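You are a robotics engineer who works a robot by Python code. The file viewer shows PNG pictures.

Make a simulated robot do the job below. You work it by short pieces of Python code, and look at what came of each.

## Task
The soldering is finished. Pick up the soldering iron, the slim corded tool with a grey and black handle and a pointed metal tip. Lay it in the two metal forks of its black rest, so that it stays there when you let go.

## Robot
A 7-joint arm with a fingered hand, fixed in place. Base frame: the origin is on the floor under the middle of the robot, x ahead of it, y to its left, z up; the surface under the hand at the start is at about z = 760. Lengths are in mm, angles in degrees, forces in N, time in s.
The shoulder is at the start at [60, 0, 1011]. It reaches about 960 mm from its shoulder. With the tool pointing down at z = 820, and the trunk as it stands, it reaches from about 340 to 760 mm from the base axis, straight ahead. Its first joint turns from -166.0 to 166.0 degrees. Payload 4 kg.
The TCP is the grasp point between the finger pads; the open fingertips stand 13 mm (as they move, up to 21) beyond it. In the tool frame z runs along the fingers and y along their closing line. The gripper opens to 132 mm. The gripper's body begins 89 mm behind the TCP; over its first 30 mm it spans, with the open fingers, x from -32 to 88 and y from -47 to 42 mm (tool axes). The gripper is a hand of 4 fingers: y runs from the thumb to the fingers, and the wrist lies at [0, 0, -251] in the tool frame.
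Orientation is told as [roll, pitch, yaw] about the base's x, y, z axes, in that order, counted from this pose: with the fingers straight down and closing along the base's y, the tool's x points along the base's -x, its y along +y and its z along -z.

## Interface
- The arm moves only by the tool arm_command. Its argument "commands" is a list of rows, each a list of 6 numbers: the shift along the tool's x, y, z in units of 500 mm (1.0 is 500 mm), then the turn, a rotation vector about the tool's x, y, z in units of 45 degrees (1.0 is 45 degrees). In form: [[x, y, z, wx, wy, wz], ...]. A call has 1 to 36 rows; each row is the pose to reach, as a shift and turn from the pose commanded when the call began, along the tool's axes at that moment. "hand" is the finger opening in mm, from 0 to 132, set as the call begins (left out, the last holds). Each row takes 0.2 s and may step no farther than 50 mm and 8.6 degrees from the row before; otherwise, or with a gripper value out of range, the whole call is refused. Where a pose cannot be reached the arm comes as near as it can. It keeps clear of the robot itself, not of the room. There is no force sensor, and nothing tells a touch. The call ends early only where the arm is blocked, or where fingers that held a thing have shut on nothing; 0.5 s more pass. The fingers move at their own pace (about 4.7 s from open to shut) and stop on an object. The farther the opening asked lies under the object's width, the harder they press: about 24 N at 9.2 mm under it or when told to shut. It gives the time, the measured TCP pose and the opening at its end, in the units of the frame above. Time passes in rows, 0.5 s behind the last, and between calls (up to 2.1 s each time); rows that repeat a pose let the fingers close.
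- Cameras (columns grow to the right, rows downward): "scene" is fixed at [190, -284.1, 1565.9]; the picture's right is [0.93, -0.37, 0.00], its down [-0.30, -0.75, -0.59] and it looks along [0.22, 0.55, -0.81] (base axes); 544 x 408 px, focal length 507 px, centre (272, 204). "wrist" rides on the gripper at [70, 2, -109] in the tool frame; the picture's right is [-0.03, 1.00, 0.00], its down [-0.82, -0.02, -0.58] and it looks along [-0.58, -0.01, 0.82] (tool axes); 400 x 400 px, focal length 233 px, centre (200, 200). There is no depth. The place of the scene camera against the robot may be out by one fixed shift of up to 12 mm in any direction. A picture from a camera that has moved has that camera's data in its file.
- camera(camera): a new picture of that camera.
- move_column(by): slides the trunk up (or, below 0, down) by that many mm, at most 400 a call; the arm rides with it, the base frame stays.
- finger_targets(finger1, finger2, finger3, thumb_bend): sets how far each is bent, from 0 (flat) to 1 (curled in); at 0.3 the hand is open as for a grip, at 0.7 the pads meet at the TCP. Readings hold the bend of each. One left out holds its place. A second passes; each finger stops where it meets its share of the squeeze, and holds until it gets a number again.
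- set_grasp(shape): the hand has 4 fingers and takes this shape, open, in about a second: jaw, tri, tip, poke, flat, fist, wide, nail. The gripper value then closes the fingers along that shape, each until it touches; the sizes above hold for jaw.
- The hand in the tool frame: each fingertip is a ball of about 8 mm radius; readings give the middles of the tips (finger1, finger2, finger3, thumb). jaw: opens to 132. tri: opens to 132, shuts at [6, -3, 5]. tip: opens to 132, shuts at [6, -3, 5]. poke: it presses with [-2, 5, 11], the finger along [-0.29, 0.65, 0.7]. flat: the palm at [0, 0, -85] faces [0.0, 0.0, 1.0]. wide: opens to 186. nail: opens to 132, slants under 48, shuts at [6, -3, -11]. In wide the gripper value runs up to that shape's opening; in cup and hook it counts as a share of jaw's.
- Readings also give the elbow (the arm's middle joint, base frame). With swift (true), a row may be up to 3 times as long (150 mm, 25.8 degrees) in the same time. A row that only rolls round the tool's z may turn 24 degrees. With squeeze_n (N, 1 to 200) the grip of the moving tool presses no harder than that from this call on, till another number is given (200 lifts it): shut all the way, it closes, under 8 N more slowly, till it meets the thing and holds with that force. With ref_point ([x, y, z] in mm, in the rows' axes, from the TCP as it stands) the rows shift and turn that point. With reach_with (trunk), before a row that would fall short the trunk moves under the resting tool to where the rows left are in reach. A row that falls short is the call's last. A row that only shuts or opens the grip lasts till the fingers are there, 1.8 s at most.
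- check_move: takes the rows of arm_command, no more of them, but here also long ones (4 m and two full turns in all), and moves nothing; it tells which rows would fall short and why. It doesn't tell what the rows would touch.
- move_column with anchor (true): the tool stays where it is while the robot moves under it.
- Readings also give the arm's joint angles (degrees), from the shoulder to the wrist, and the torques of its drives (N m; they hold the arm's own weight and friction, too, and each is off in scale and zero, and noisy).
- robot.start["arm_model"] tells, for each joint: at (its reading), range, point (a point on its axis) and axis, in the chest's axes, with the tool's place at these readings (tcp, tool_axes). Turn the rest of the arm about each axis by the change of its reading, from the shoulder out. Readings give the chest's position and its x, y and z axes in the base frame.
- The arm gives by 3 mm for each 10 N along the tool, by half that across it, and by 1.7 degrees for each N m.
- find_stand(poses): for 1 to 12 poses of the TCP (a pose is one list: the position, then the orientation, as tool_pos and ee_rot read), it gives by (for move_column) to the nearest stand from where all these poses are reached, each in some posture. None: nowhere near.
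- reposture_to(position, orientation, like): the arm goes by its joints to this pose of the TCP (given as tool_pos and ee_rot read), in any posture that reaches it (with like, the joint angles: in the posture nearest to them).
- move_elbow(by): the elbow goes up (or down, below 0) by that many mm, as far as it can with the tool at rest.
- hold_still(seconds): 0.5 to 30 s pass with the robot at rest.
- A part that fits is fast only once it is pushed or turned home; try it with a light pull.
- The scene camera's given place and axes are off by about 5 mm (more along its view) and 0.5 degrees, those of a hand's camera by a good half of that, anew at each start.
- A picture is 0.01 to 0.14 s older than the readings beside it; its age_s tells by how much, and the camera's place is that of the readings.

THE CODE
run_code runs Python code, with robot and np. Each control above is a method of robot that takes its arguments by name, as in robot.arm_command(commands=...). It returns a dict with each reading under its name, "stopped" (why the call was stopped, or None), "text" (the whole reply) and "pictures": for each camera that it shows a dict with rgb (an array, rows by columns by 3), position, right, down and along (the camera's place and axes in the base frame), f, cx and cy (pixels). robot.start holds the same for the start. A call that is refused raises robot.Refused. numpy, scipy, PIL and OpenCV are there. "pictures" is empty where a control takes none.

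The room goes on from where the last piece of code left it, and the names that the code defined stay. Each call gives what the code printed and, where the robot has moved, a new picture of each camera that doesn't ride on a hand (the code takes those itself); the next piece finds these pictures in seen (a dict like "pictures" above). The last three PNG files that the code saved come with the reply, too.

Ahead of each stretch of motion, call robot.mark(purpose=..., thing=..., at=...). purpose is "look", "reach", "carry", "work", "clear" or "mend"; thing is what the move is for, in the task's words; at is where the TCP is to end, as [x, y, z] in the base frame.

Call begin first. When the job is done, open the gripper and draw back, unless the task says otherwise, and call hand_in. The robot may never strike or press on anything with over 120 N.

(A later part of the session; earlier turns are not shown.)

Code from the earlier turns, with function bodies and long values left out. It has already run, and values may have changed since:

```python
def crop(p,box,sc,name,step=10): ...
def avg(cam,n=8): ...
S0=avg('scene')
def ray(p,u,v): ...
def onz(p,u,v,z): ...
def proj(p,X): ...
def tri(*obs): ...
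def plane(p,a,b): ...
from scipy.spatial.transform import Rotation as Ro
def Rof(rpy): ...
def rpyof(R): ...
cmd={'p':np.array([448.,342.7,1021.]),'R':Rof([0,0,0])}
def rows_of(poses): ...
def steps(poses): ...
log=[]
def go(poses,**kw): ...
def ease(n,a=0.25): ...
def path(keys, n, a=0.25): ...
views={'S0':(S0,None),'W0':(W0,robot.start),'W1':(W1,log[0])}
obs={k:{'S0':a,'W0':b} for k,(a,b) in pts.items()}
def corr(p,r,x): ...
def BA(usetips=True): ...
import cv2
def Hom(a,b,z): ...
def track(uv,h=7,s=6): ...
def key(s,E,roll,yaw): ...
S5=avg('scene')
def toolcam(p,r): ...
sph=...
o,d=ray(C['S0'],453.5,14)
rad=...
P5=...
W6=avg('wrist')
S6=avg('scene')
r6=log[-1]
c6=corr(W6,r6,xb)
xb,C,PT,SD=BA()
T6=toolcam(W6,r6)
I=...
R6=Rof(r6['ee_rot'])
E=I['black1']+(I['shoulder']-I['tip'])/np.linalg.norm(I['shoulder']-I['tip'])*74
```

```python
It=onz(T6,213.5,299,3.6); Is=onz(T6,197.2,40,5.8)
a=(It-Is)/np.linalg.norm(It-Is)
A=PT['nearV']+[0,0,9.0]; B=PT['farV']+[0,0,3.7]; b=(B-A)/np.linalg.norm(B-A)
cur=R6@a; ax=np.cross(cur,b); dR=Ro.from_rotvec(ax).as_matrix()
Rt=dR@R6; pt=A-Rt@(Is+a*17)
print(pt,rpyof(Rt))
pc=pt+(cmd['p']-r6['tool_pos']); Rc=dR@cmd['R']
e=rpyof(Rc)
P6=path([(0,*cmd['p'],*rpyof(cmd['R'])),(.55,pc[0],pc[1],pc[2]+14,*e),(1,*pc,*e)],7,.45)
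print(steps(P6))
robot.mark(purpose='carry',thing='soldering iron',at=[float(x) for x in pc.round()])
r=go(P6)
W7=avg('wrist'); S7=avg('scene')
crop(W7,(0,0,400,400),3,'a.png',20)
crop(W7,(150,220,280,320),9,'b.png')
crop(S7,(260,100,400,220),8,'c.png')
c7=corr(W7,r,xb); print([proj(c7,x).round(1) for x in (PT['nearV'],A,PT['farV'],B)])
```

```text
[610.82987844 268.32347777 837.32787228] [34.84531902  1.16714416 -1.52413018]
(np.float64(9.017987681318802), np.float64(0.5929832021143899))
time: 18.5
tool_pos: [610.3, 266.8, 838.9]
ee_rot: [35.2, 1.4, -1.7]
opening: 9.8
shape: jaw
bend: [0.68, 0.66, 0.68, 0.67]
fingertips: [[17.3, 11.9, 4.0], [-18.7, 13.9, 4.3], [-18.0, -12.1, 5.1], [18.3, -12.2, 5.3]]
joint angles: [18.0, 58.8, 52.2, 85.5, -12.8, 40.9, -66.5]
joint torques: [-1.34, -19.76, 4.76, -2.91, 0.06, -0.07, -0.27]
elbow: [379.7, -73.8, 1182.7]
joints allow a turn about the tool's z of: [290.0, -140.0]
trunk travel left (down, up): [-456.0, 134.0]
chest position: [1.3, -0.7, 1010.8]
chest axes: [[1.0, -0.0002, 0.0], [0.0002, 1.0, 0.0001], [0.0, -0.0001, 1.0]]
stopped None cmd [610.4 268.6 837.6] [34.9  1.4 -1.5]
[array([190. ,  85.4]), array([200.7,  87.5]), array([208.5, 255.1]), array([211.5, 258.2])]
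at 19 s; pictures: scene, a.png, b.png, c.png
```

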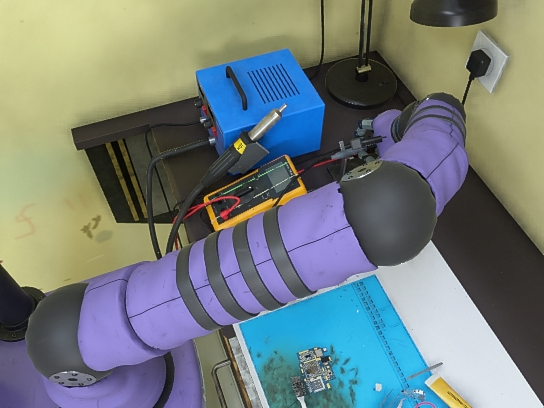

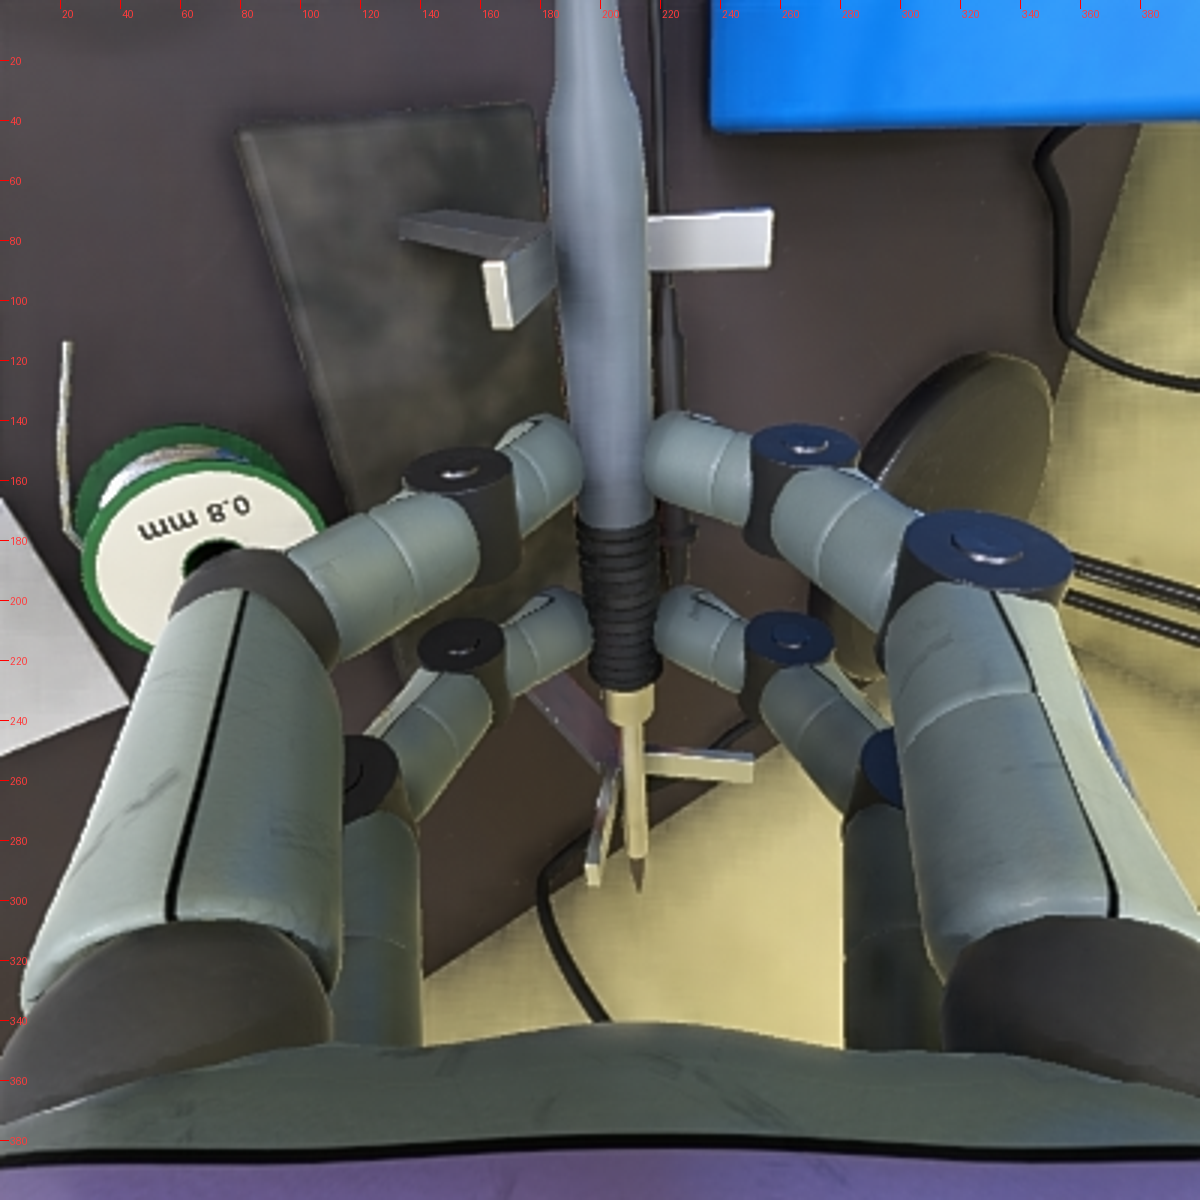

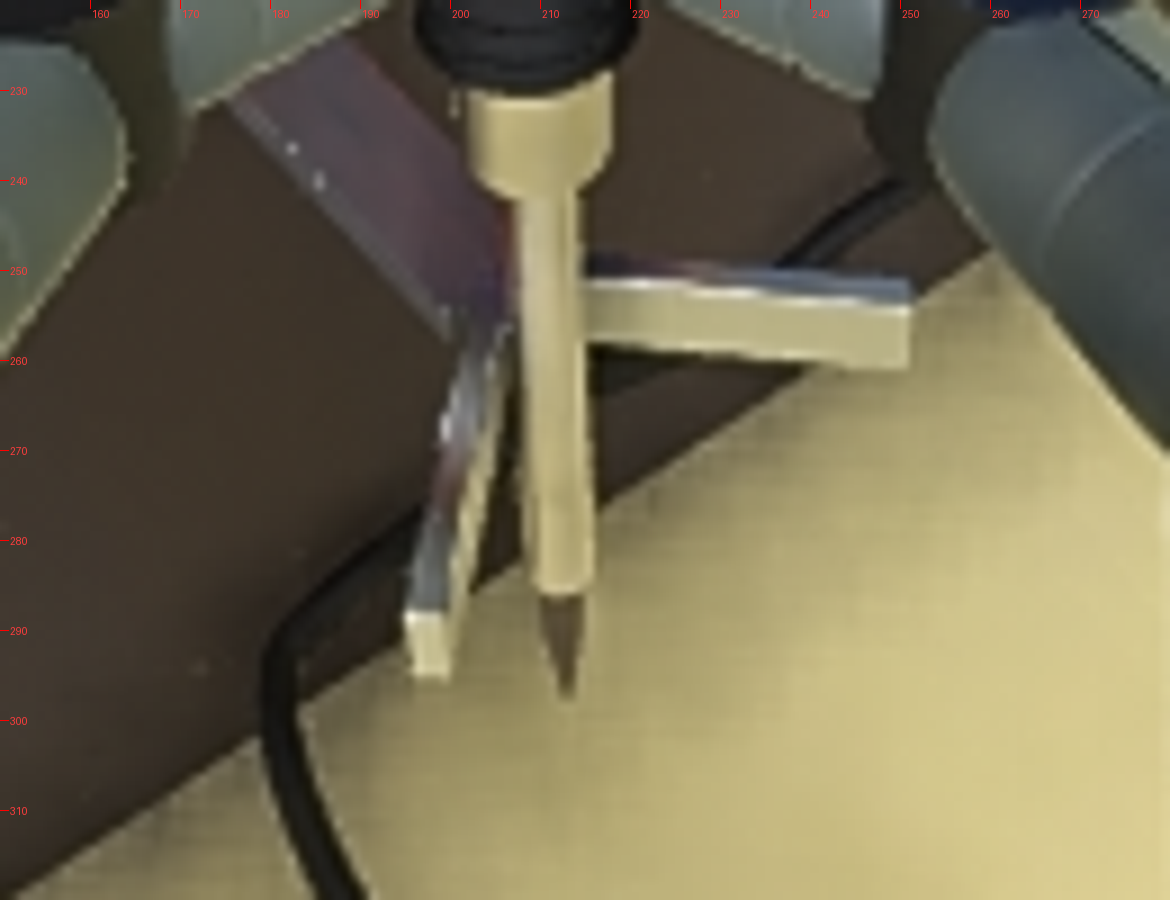

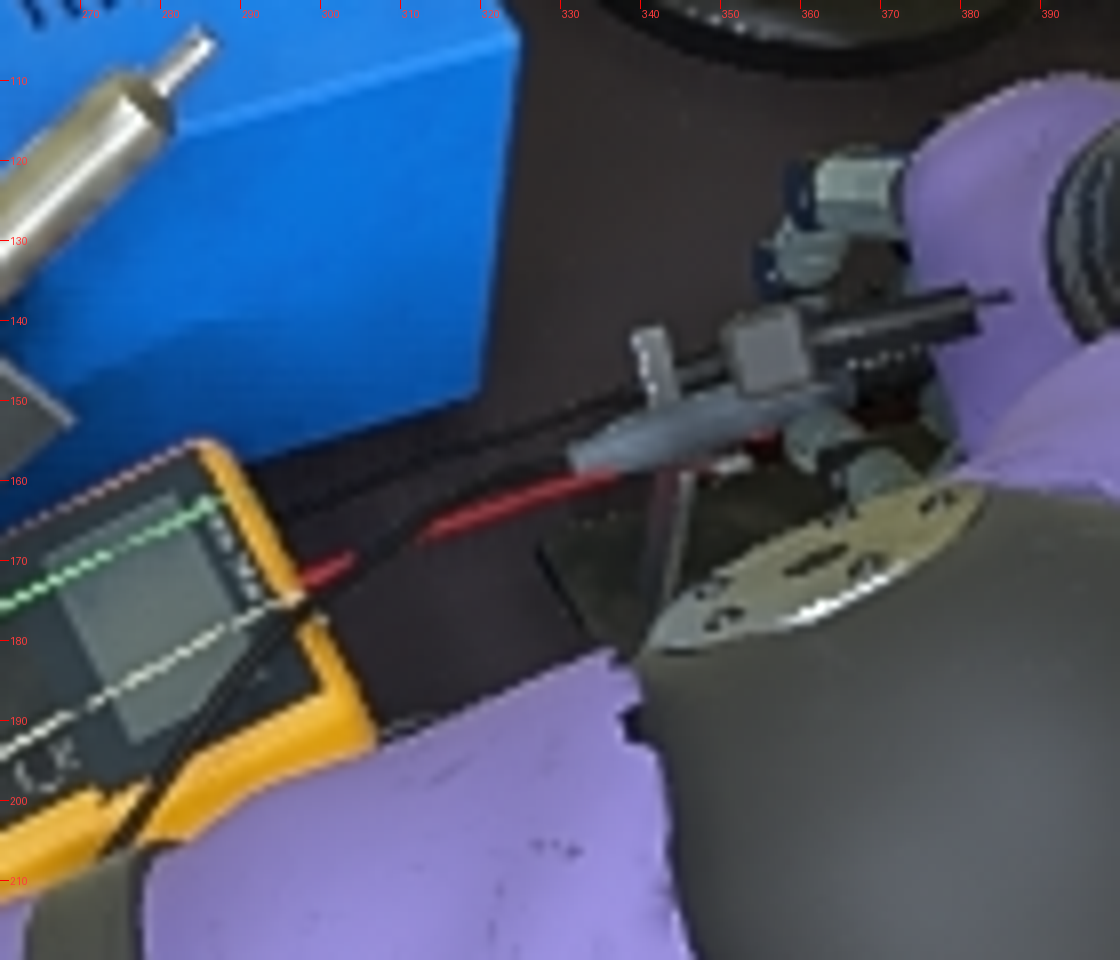

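```python
robot.mark(purpose='clear',thing='soldering iron',at=[520,150,1000])
r=go([(cmd['p']-cmd['R'][:,2]*1.0,cmd['R'])],hand=42)
W8=avg('wrist'); S8=avg('scene')
crop(W8,(0,0,400,400),3,'a.png',20)
crop(S8,(260,100,400,220),8,'c.png')
```

```text
time: 19.2
tool_pos: [611.5, 266.9, 837.7]
ee_rot: [35.2, 1.4, -1.7]
opening: 13.1
shape: jaw
bend: [0.66, 0.64, 0.66, 0.66]
fingertips: [[18.5, 15.3, 6.9], [-17.3, 17.2, 5.8], [-18.4, -13.8, 5.0], [18.4, -14.5, 4.8]]
joint angles: [18.1, 58.8, 52.2, 85.6, -12.8, 40.9, -66.6]
joint torques: [-1.46, -20.66, 4.84, -2.91, 0.16, -0.16, -0.17]
elbow: [382.2, -73.3, 1183.4]
joints allow a turn about the tool's z of: [290.0, -140.0]
trunk travel left (down, up): [-456.0, 134.0]
chest position: [1.5, -0.6, 1010.7]
chest axes: [[1.0, -0.0002, -0.0002], [0.0002, 1.0, -0.0001], [0.0002, 0.0001, 1.0]]
stopped None cmd [610.5 268.  838.4] [34.9  1.4 -1.5]
at 20 s; pictures: scene, a.png, c.png
```

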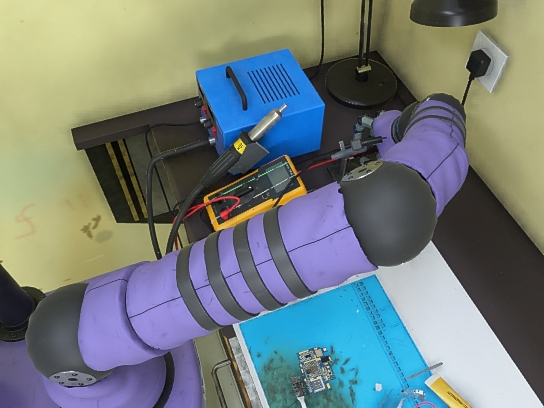

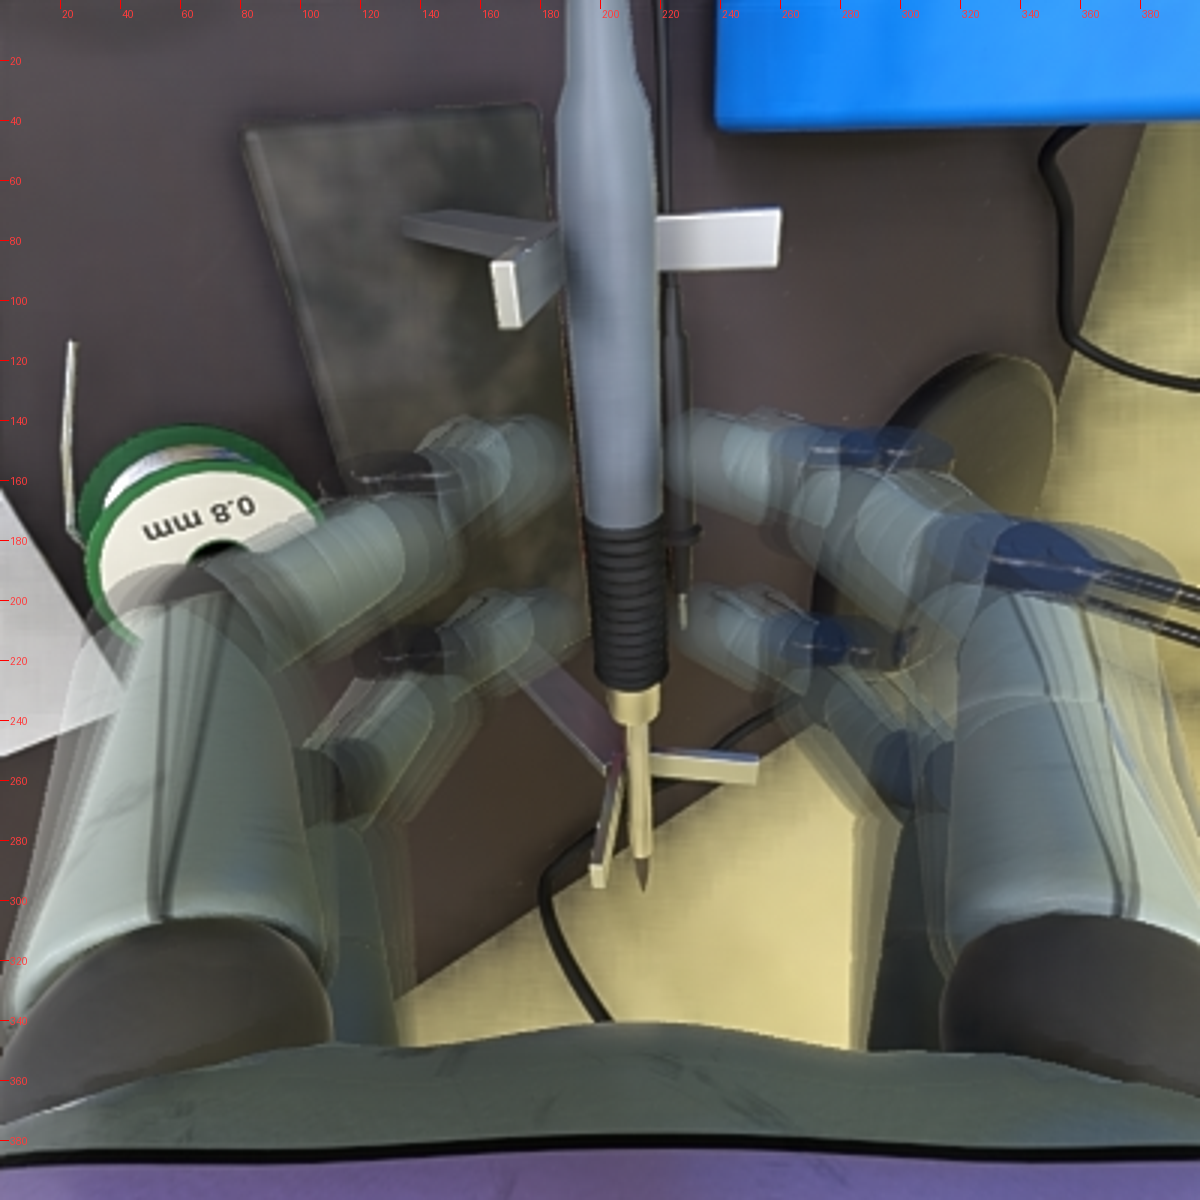

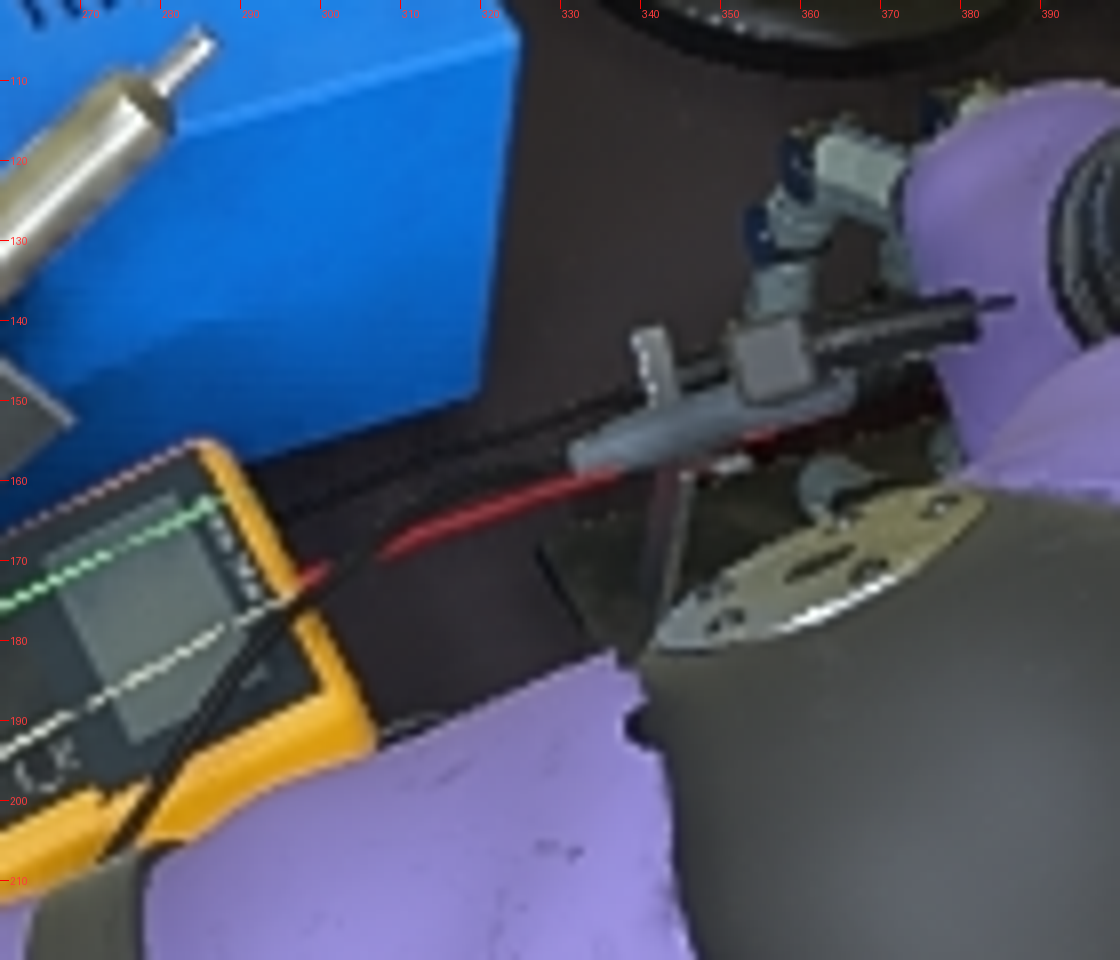

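```python
e=rpyof(cmd['R']); p1=cmd['p']-cmd['R'][:,2]*45
P7=path([(0,*cmd['p'],*e),(.18,*p1,*e),(.58,535,222,945,24,1,-1),(1,450,230,1005,3,0,0)],13,.35)
print(steps(P7))
mb=[];ml=[]
for p,R in P7:
    Q=np.array([p+R@np.array(c,float) for c,_ in sph])
    mb.append((np.hypot(np.maximum(0,np.hypot(Q[:,0]-453,Q[:,1]-102)-22),np.maximum(0,Q[:,2]-897))-rad).min())
    ml.append([(np.linalg.norm(Q-(o+d*dep/(d@S0['along'])),axis=1)-rad-dep*.083).min() for dep in(700,750,800,850)])
print(min(mb),np.min(ml,0))
t=robot.check_move(commands=rows_of(P7))['text']; print(t)
assert 'every row is in reach' in t and min(mb)>20
robot.mark(purpose='clear',thing='soldering iron',at=[450,230,1005])
r=go(P7,hand=70)
W9=avg('wrist'); S9=avg('scene')
crop(W9,(0,0,400,400),3,'a.png',20)
crop(S9,(0,0,544,408),3,'b.png',20)
crop(S9,(290,100,440,220),8,'c.png')
```

```text
(np.float64(30.92071215406513), np.float64(4.975856562660457))
70.81545153871092 [13.47529135 38.72309415 59.64353642 82.70739951]
every row is in reach
fingertips at the last pose, as now bent (base frame): [[432.0, 257.0, 1002.0], [468.0, 259.0, 1002.0], [468.0, 204.0, 998.0], [432.0, 204.0, 999.0]]
time: 22.6
tool_pos: [451.0, 229.1, 1004.9]
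ee_rot: [2.9, -0.2, -0.4]
opening: 69.2
shape: jaw
bend: [0.49, 0.49, 0.49, 0.49]
fingertips: [[17.9, 42.7, 5.1], [-17.6, 42.7, 5.3], [-18.2, -42.7, 5.6], [18.7, -42.7, 4.2]]
joint angles: [12.5, 21.3, 53.1, 99.9, -16.2, 65.8, -44.9]
joint torques: [-1.55, -12.6, 2.28, -5.67, 0.11, 0.02, -0.16]
elbow: [218.7, -4.2, 1349.2]
joints allow a turn about the tool's z of: [230.0, -170.0]
trunk travel left (down, up): [-456.0, 134.0]
chest position: [1.4, -0.4, 1010.7]
chest axes: [[1.0, -0.0002, -0.0001], [0.0002, 1.0, -0.0003], [0.0001, 0.0003, 1.0]]
stopped None cmd [ 450.  230. 1005.] [3. 0. 0.]
at 23 s; pictures: scene, a.png, b.png, c.png
```

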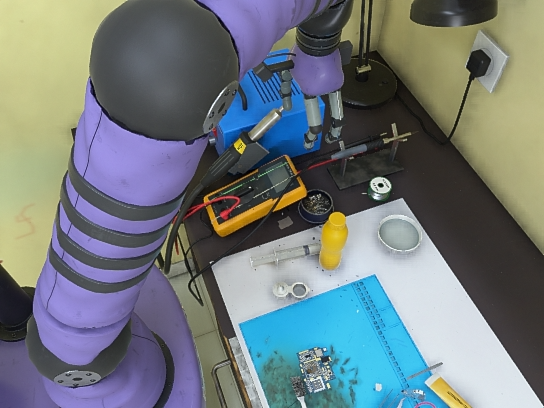

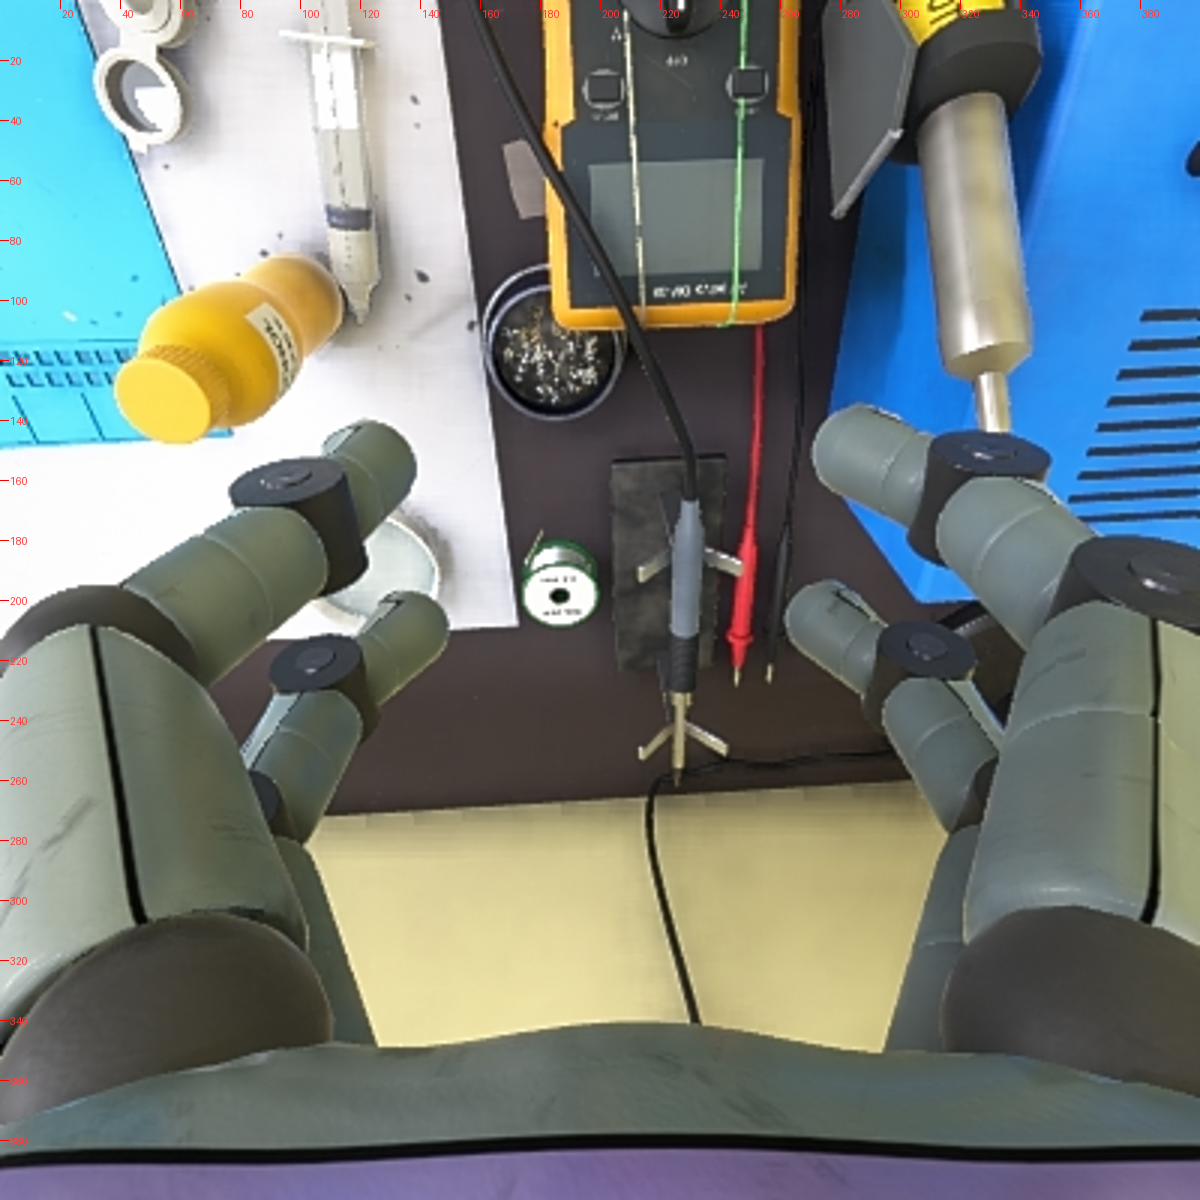

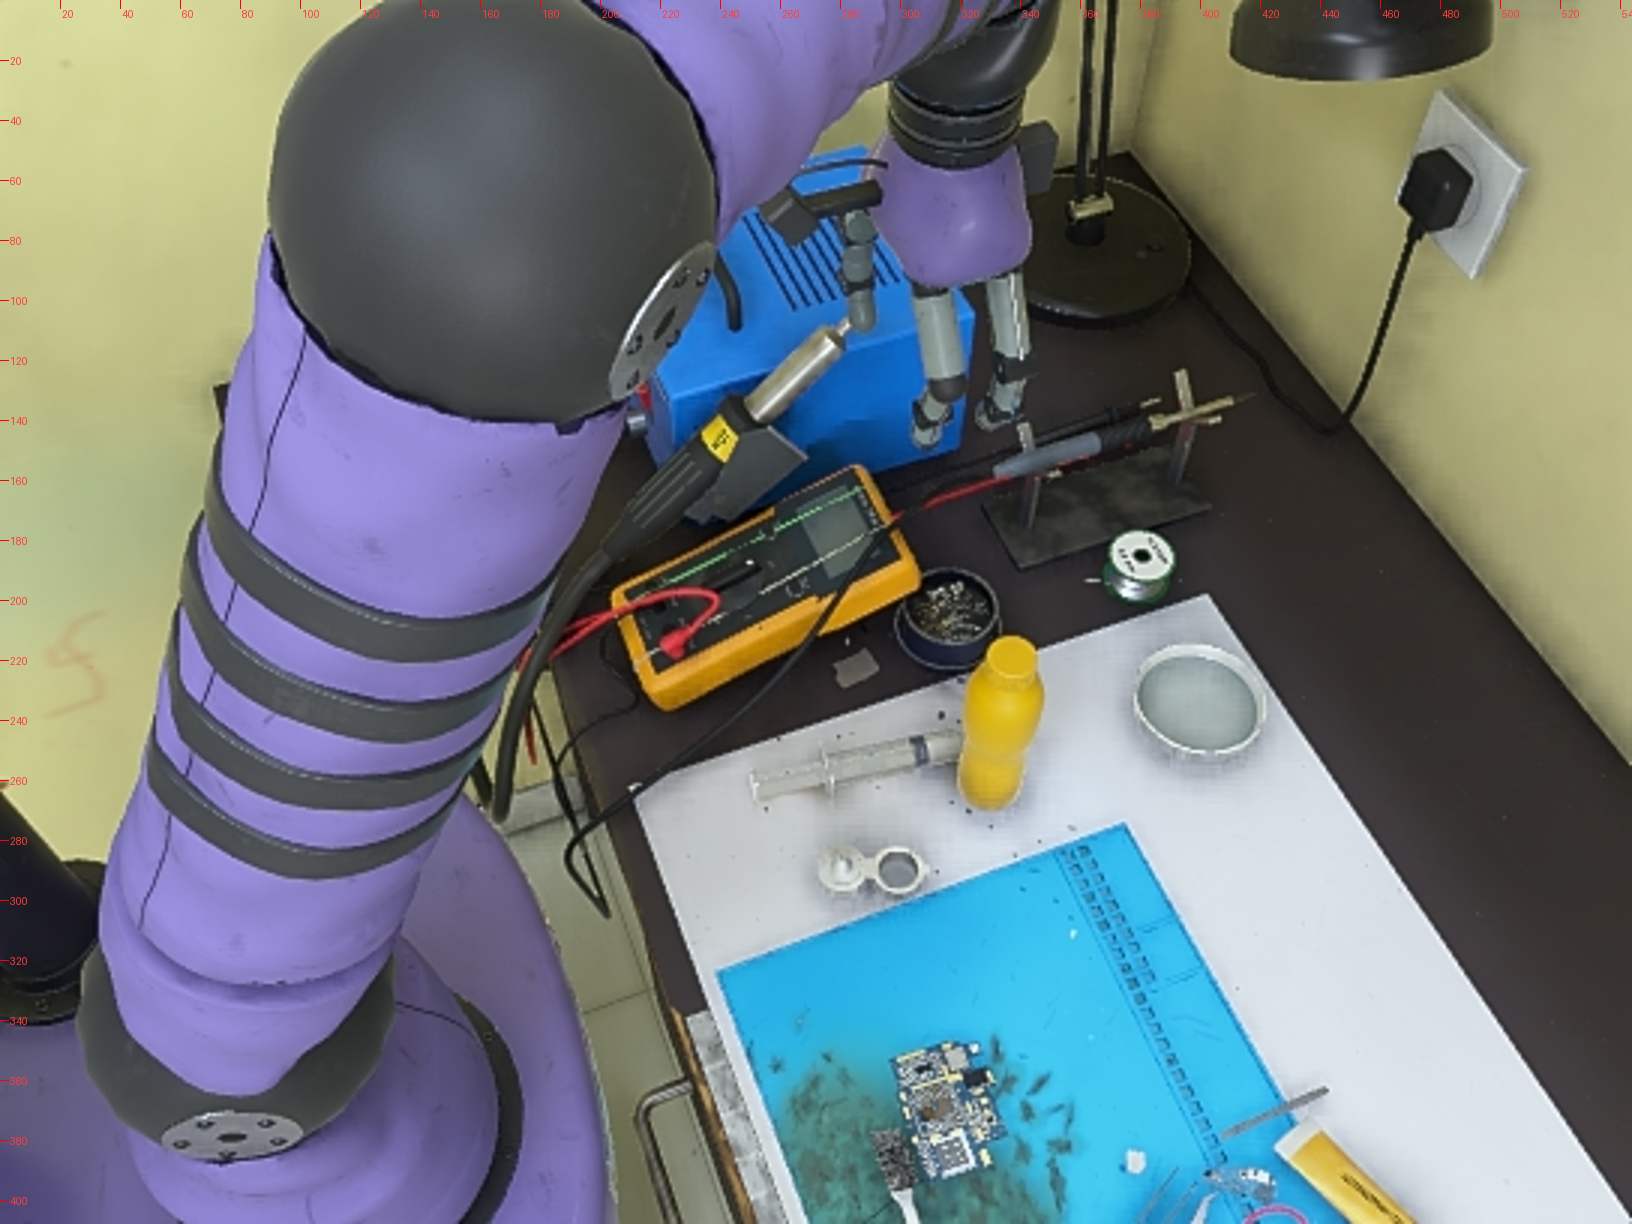

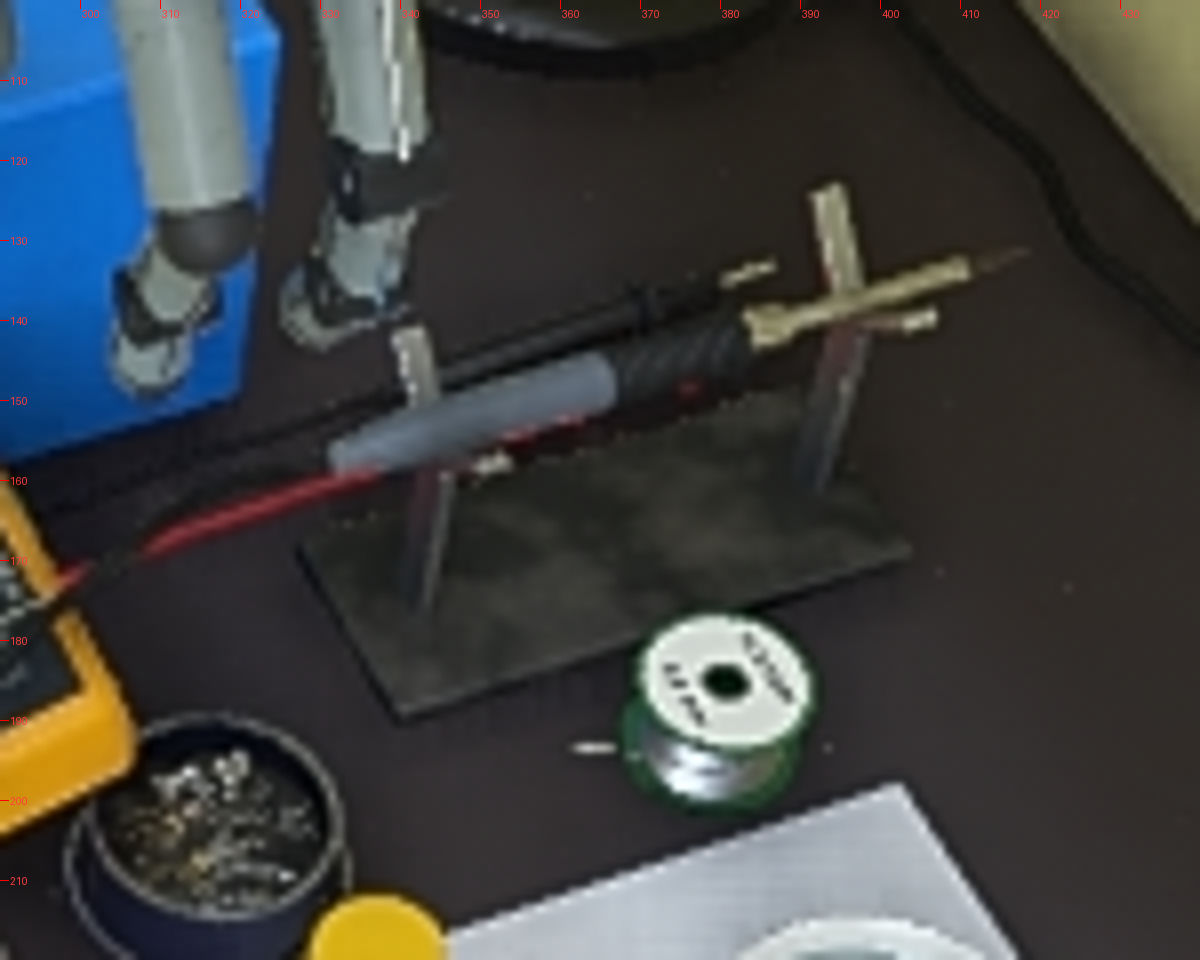

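```python
S10=avg('scene')
def shift(a,b,box,s=5):
    x0,y0,x1,y1=box; m=cv2.matchTemplate(b['rgb'][y0-s:y1+s,x0-s:x1+s],a['rgb'][y0:y1,x0:x1],cv2.TM_CCOEFF_NORMED)
    j,i=np.unravel_index(m.argmax(),m.shape); f=lambda a,b,c:(a-c)/(2*(a-2*b+c))
    return np.round([i-s+f(*m[j,i-1:i+2]),j-s+f(*m[j-1:j+2,i]),m.max()],2)
for k,bx in {'bottle':(322,210,349,238),'syringe':(250,252,310,268),'jar':(271,280,311,299),'meter':(215,170,275,228),'rest':(328,165,370,192),'spool':(366,175,393,203),'tin':(303,192,328,222),'bowl':(376,213,424,254),'lamp':(408,6,500,30),'pcb':(296,346,336,394)}.items(): print(k,shift(S0,S10,bx))
print('bottle after lift',shift(S0,S5,(322,210,345,228)))
print('iron since release',shift(S8,S10,(329,149,350,161)),shift(S9,S10,(345,128,420,160)))
```

```text
bottle [-0.02  0.13  0.99]
syringe [0.03 0.09 0.84]
jar [0.02 0.05 0.97]
meter [-0.04 -0.03  0.97]
rest [-0.08  0.03  0.98]
spool [0. 0. 1.]
tin [-0.02 -0.01  0.99]
bowl [ 0.01 -0.    1.  ]
lamp [-0.02  0.02  1.  ]
pcb [-0.02 -0.01  0.96]
bottle after lift [-0.06  0.08  0.97]
iron since release [-0.01  0.06  1.  ] [ 0. -0.  1.]
at 23 s; pictures: none, as the robot has not moved
```

Request:
hand_in()

```text
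Handed in.
```

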